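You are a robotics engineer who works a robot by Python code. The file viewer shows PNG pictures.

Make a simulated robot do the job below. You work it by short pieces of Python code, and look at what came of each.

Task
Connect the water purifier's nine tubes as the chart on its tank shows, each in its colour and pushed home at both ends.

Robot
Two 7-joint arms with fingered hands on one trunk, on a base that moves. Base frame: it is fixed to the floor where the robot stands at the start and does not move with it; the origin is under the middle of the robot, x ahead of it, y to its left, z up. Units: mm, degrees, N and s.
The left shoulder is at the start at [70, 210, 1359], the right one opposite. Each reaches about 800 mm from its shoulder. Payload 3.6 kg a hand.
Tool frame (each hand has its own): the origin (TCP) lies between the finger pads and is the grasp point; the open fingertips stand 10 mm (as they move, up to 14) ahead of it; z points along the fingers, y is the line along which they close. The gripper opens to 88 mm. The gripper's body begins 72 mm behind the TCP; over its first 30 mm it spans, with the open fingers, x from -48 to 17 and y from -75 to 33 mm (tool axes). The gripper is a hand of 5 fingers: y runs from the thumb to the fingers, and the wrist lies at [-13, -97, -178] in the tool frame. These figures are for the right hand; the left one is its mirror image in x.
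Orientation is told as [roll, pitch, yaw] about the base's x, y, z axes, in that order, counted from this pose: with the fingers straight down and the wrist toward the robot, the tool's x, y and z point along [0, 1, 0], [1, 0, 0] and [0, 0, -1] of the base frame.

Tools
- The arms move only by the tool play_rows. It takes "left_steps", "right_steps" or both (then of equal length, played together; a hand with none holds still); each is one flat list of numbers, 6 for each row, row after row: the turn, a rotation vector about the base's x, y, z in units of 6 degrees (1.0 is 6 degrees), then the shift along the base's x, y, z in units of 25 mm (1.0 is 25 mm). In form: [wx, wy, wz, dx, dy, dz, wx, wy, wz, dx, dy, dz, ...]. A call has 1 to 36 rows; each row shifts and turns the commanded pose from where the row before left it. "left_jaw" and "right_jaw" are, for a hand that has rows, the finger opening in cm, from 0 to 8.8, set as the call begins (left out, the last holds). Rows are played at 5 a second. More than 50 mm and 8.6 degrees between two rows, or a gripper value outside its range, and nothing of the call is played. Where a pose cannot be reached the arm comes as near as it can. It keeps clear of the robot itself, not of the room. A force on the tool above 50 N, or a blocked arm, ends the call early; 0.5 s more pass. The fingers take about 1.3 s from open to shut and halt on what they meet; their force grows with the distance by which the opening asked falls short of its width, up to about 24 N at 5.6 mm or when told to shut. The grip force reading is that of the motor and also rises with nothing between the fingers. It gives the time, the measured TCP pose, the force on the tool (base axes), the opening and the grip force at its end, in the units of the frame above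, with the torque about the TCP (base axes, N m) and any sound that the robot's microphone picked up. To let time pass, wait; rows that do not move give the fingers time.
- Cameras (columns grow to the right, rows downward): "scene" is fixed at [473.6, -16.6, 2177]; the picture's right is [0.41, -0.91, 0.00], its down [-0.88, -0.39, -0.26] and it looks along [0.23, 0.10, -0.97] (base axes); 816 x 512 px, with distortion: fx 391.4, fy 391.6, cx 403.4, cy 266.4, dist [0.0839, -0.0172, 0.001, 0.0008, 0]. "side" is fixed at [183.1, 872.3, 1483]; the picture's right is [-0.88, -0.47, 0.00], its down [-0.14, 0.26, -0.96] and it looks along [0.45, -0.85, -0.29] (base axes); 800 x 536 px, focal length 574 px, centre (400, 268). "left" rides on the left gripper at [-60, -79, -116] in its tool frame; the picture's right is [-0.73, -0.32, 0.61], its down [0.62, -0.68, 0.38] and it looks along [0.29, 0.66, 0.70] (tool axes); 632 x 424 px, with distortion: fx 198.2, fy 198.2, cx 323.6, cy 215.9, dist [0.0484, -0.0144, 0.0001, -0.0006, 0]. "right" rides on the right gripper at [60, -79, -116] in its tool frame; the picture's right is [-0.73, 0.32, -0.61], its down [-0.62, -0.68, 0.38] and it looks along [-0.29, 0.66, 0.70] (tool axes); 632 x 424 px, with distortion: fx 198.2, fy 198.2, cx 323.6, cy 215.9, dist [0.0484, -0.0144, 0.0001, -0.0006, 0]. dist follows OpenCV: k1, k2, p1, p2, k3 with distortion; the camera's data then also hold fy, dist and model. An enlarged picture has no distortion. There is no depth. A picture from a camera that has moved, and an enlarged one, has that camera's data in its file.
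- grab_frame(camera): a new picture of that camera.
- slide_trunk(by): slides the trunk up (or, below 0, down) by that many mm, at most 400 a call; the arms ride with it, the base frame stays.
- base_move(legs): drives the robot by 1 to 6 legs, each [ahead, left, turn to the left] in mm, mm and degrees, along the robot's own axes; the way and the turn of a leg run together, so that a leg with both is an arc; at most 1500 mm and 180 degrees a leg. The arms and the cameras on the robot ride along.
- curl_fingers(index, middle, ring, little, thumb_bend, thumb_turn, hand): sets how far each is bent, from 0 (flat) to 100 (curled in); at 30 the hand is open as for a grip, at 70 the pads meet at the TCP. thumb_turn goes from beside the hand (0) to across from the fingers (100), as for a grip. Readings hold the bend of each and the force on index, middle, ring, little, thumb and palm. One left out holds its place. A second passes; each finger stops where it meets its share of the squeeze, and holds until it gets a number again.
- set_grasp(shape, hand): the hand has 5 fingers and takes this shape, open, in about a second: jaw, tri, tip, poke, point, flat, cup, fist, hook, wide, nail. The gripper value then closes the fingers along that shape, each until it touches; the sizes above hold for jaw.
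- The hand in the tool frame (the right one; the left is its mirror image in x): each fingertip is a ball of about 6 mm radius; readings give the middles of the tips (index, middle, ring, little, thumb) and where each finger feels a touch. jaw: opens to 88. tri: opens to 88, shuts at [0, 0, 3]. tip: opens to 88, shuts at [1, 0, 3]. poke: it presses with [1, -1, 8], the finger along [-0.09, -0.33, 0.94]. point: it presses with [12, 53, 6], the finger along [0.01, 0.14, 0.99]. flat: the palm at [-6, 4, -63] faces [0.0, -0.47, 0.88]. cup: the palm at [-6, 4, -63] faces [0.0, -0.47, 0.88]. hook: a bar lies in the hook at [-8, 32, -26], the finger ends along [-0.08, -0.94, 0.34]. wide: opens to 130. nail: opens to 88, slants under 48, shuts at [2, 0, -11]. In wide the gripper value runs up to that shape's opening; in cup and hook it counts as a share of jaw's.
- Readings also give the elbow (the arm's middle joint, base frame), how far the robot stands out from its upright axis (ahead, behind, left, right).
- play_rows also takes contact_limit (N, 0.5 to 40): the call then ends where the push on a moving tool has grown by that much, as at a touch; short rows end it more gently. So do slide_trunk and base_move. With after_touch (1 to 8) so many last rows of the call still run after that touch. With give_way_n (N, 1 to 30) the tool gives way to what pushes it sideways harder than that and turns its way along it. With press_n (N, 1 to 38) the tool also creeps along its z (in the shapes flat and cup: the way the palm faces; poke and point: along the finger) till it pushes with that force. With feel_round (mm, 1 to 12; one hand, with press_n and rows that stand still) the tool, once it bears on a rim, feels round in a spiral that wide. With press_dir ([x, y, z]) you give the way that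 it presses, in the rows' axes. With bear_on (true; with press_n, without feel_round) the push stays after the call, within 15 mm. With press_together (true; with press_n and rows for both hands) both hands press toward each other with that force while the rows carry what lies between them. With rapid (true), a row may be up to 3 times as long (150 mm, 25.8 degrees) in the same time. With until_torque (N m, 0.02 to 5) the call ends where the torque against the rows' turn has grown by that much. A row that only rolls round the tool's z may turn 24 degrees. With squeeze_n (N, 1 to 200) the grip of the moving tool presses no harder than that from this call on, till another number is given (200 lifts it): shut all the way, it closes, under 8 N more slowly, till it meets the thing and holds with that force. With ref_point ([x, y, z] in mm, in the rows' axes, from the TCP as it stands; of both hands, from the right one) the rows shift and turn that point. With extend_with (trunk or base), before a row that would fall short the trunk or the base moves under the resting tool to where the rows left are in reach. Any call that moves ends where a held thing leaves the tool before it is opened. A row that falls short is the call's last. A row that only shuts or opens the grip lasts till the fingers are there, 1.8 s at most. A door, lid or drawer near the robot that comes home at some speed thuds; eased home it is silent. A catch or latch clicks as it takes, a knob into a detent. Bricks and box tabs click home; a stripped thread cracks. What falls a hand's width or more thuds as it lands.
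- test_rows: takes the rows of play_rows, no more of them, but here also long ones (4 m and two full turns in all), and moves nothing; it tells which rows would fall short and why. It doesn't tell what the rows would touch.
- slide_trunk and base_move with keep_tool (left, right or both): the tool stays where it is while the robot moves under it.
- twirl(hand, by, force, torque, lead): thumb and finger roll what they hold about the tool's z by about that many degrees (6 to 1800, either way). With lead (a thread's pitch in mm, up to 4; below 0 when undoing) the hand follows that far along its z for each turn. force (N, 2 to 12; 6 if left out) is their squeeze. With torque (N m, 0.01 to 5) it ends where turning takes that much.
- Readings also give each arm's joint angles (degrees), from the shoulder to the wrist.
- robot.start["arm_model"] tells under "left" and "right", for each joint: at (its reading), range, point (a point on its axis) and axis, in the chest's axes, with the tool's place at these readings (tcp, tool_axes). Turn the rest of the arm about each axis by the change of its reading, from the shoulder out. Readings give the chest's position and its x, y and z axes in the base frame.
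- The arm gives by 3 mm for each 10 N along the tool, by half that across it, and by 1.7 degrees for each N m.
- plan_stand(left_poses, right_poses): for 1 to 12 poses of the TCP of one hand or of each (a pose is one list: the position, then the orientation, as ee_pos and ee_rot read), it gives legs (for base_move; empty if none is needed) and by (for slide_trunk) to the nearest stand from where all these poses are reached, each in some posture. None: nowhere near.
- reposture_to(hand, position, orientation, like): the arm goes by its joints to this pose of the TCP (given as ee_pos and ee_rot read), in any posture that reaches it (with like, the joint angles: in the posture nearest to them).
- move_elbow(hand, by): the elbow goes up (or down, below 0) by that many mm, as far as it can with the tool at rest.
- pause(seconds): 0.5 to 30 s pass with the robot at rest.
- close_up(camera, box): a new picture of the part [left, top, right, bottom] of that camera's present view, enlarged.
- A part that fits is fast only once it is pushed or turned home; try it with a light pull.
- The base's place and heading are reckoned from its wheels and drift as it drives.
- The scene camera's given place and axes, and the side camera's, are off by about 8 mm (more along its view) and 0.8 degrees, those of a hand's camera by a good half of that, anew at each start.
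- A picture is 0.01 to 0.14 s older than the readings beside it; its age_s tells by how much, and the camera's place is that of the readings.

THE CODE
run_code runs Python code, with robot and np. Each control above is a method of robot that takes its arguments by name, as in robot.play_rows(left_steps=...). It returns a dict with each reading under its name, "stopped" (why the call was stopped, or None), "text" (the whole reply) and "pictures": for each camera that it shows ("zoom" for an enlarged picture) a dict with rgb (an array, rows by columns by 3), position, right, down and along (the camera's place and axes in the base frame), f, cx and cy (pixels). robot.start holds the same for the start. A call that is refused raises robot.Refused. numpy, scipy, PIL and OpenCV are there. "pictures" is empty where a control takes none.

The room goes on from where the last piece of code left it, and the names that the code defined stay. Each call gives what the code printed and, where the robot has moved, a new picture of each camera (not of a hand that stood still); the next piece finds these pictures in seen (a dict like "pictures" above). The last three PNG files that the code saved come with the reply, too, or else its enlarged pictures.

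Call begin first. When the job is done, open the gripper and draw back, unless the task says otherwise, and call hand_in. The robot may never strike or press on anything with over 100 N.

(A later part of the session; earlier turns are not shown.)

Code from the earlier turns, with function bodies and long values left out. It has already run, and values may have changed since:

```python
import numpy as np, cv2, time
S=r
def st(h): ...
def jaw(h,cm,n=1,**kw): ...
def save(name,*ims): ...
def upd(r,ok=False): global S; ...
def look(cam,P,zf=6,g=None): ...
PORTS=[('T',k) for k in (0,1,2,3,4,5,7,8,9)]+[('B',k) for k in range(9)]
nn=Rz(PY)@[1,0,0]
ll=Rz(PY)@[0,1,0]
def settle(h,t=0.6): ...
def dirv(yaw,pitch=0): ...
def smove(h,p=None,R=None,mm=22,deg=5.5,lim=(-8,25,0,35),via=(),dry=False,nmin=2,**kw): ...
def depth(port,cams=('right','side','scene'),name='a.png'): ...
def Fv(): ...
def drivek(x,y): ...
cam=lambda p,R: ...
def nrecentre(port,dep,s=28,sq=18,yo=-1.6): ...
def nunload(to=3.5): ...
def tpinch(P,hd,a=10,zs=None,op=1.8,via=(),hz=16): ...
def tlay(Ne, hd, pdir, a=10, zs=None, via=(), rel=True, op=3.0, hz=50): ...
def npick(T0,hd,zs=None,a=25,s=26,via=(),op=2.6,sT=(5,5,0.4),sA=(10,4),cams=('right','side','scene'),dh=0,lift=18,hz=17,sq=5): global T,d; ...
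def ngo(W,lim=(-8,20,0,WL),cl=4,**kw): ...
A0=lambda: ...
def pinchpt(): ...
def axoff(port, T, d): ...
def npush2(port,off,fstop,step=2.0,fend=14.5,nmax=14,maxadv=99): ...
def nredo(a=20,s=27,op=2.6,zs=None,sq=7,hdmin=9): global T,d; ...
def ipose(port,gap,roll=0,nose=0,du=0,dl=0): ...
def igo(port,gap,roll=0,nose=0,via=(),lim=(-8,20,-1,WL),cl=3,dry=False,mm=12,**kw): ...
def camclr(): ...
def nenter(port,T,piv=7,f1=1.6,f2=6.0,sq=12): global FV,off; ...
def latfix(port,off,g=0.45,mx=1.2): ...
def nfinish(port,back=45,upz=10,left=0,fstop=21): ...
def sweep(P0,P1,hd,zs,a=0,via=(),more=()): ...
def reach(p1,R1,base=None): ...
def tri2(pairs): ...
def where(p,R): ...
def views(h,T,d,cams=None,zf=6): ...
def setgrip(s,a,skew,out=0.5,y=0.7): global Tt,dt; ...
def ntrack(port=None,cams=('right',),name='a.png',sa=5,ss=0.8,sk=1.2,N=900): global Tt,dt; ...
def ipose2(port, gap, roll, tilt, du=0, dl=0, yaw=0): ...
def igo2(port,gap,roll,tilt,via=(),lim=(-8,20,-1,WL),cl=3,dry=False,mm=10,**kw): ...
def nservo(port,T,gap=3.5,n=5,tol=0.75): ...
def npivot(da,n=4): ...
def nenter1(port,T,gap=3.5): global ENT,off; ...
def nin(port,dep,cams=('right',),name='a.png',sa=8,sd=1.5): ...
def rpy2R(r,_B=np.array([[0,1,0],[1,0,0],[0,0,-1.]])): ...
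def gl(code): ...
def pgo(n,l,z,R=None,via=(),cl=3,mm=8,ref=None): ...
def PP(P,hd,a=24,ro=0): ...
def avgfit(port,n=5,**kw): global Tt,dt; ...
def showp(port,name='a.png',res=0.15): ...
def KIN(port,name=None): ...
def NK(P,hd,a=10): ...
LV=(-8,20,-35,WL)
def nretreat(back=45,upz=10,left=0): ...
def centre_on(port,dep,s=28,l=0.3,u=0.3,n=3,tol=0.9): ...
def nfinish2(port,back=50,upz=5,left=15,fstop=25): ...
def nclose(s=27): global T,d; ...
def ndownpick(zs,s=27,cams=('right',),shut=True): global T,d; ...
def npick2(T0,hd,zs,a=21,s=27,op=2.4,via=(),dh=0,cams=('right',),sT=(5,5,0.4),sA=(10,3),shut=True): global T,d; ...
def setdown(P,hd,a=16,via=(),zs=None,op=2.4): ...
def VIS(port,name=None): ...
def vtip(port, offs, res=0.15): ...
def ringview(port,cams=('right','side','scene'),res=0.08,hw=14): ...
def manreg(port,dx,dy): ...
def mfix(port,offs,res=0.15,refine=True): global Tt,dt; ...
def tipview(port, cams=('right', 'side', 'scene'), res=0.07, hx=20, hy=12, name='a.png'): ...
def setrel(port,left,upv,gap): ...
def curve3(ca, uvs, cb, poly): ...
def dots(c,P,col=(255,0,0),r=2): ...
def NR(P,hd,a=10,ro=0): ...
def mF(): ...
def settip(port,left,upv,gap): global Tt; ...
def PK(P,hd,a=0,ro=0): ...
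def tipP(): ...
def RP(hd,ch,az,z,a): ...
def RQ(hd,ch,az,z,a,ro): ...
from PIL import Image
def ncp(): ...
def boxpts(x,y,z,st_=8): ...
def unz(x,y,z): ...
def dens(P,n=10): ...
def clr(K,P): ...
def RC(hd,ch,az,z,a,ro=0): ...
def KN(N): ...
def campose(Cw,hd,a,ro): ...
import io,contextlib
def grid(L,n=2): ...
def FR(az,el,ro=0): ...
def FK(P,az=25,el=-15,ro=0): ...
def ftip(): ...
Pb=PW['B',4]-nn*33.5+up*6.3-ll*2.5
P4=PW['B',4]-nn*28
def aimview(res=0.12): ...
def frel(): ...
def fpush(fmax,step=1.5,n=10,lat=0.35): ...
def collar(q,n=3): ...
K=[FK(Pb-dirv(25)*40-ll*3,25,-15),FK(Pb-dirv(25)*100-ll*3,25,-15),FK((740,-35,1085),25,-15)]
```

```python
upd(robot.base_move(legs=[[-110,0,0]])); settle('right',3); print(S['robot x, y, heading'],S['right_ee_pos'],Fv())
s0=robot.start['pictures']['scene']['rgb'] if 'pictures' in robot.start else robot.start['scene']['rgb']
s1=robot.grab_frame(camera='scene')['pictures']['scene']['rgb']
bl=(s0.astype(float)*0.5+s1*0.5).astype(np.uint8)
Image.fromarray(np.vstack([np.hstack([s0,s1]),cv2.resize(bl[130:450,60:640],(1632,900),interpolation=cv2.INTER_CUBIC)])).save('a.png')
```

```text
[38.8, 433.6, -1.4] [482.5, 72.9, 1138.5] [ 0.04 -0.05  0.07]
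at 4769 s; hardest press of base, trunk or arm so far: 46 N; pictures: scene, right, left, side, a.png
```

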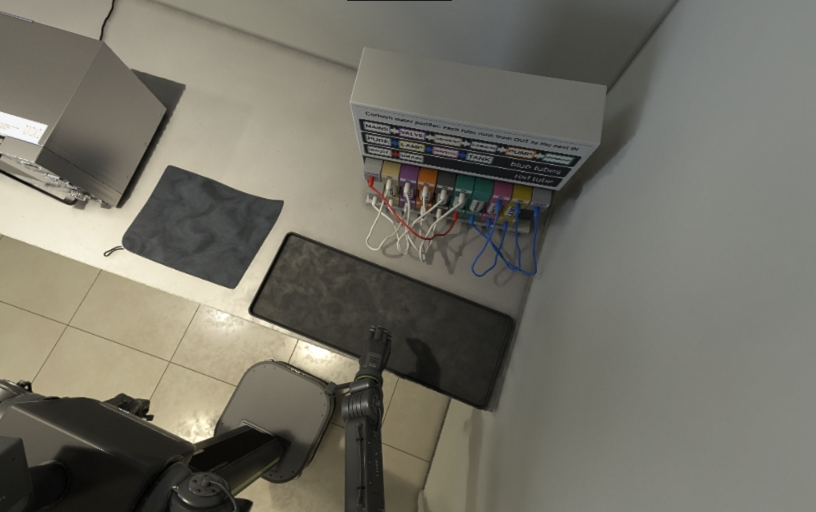

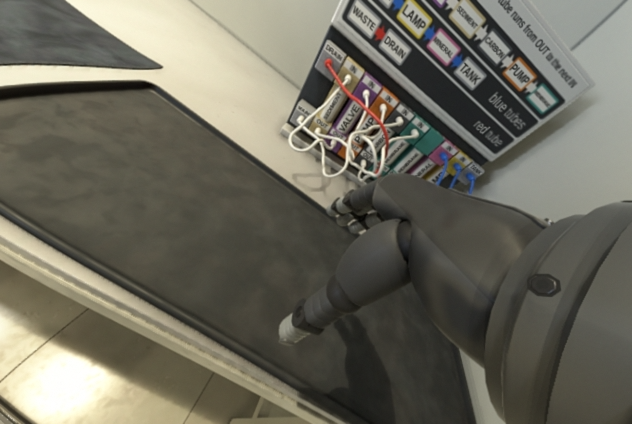

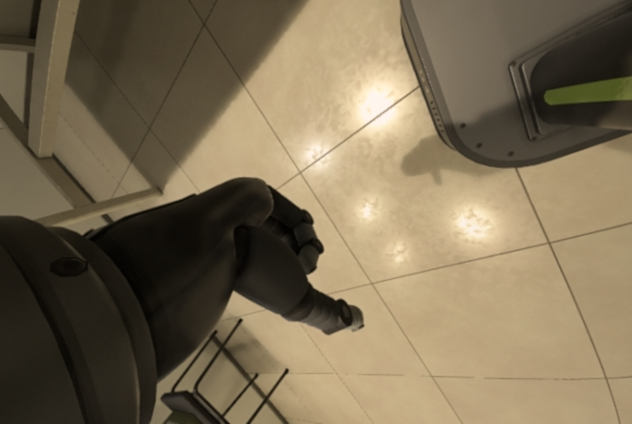

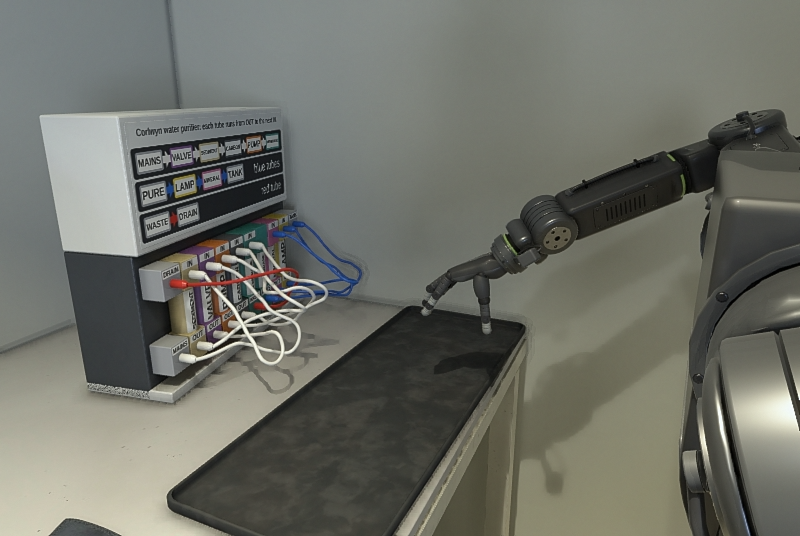

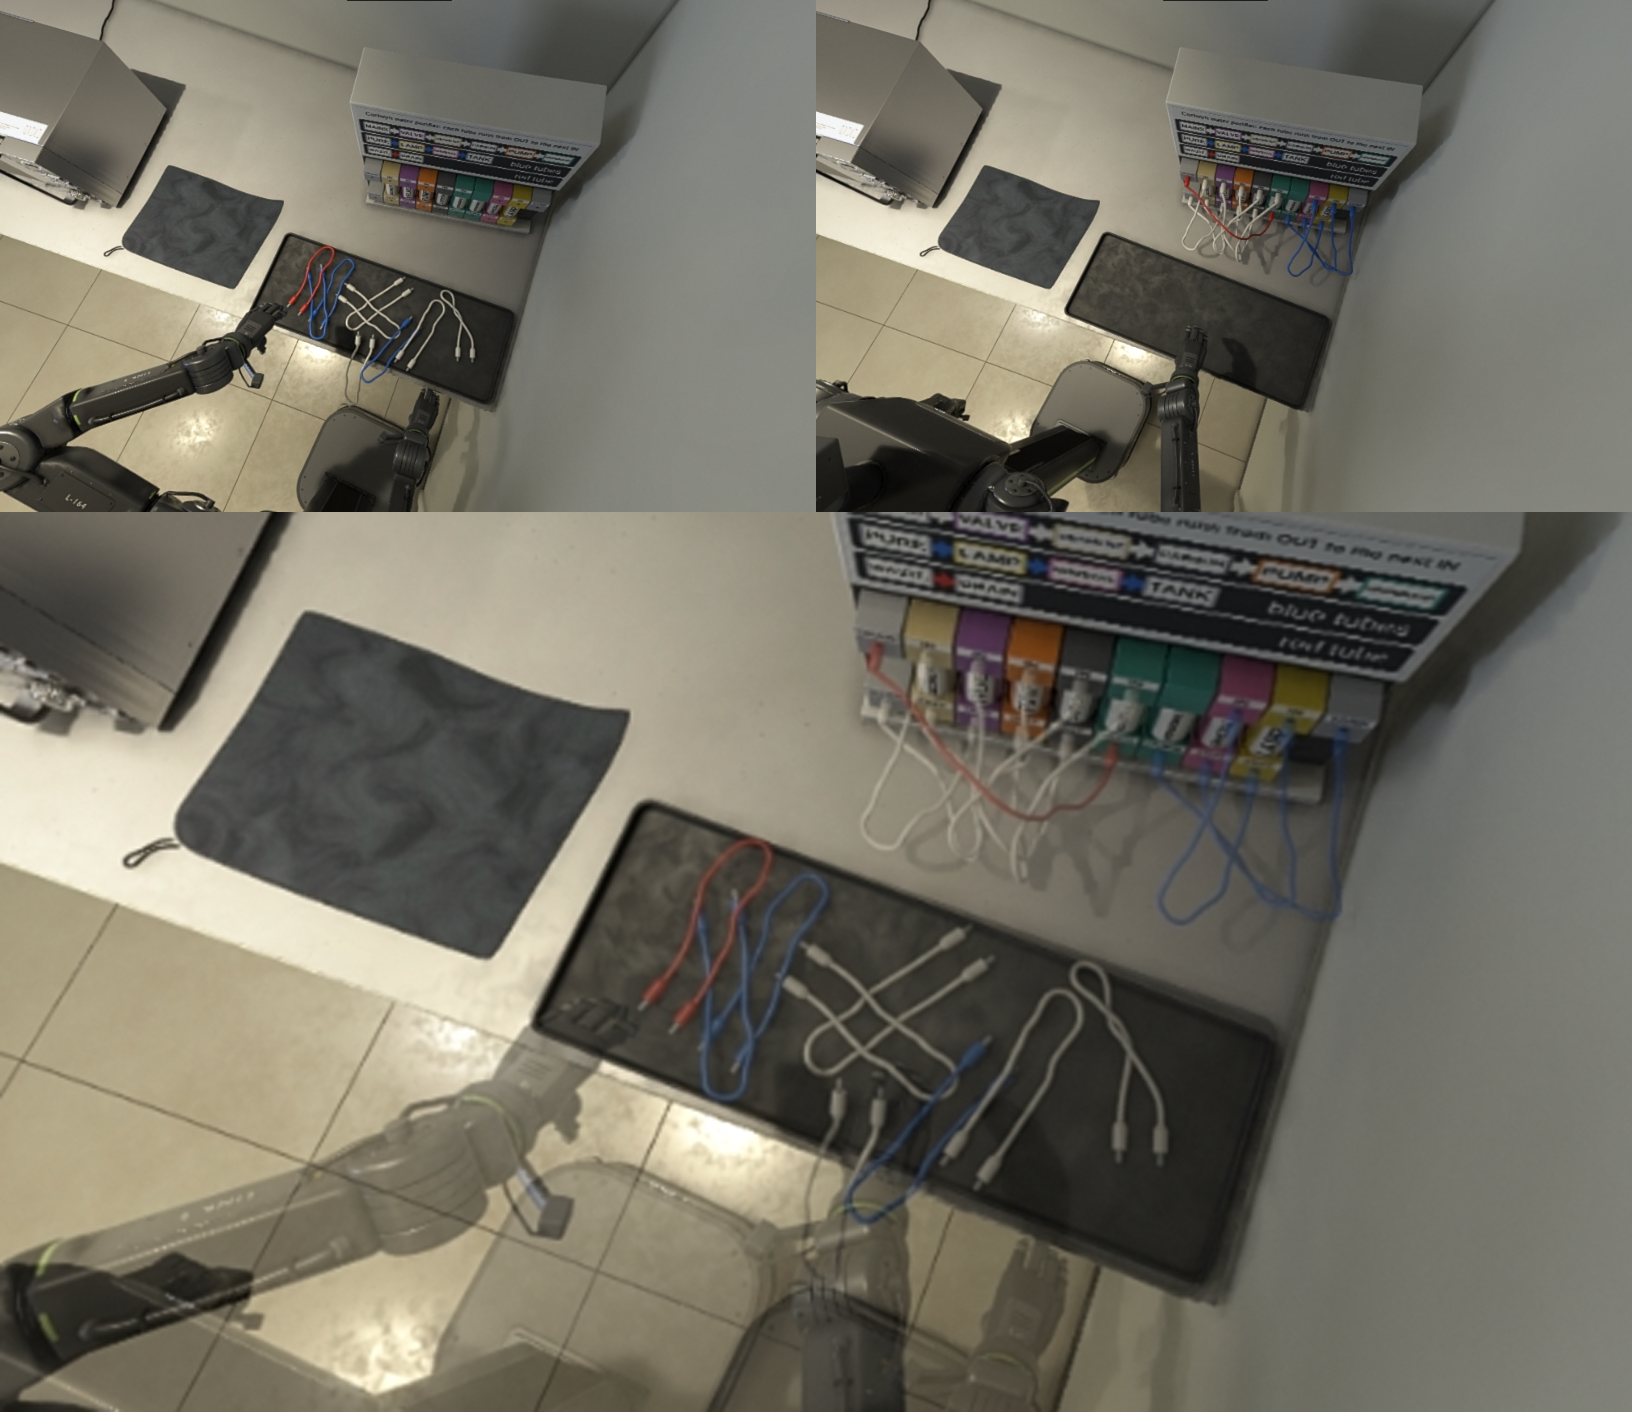

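Request:
hand_in()

```text
Handed in.
```

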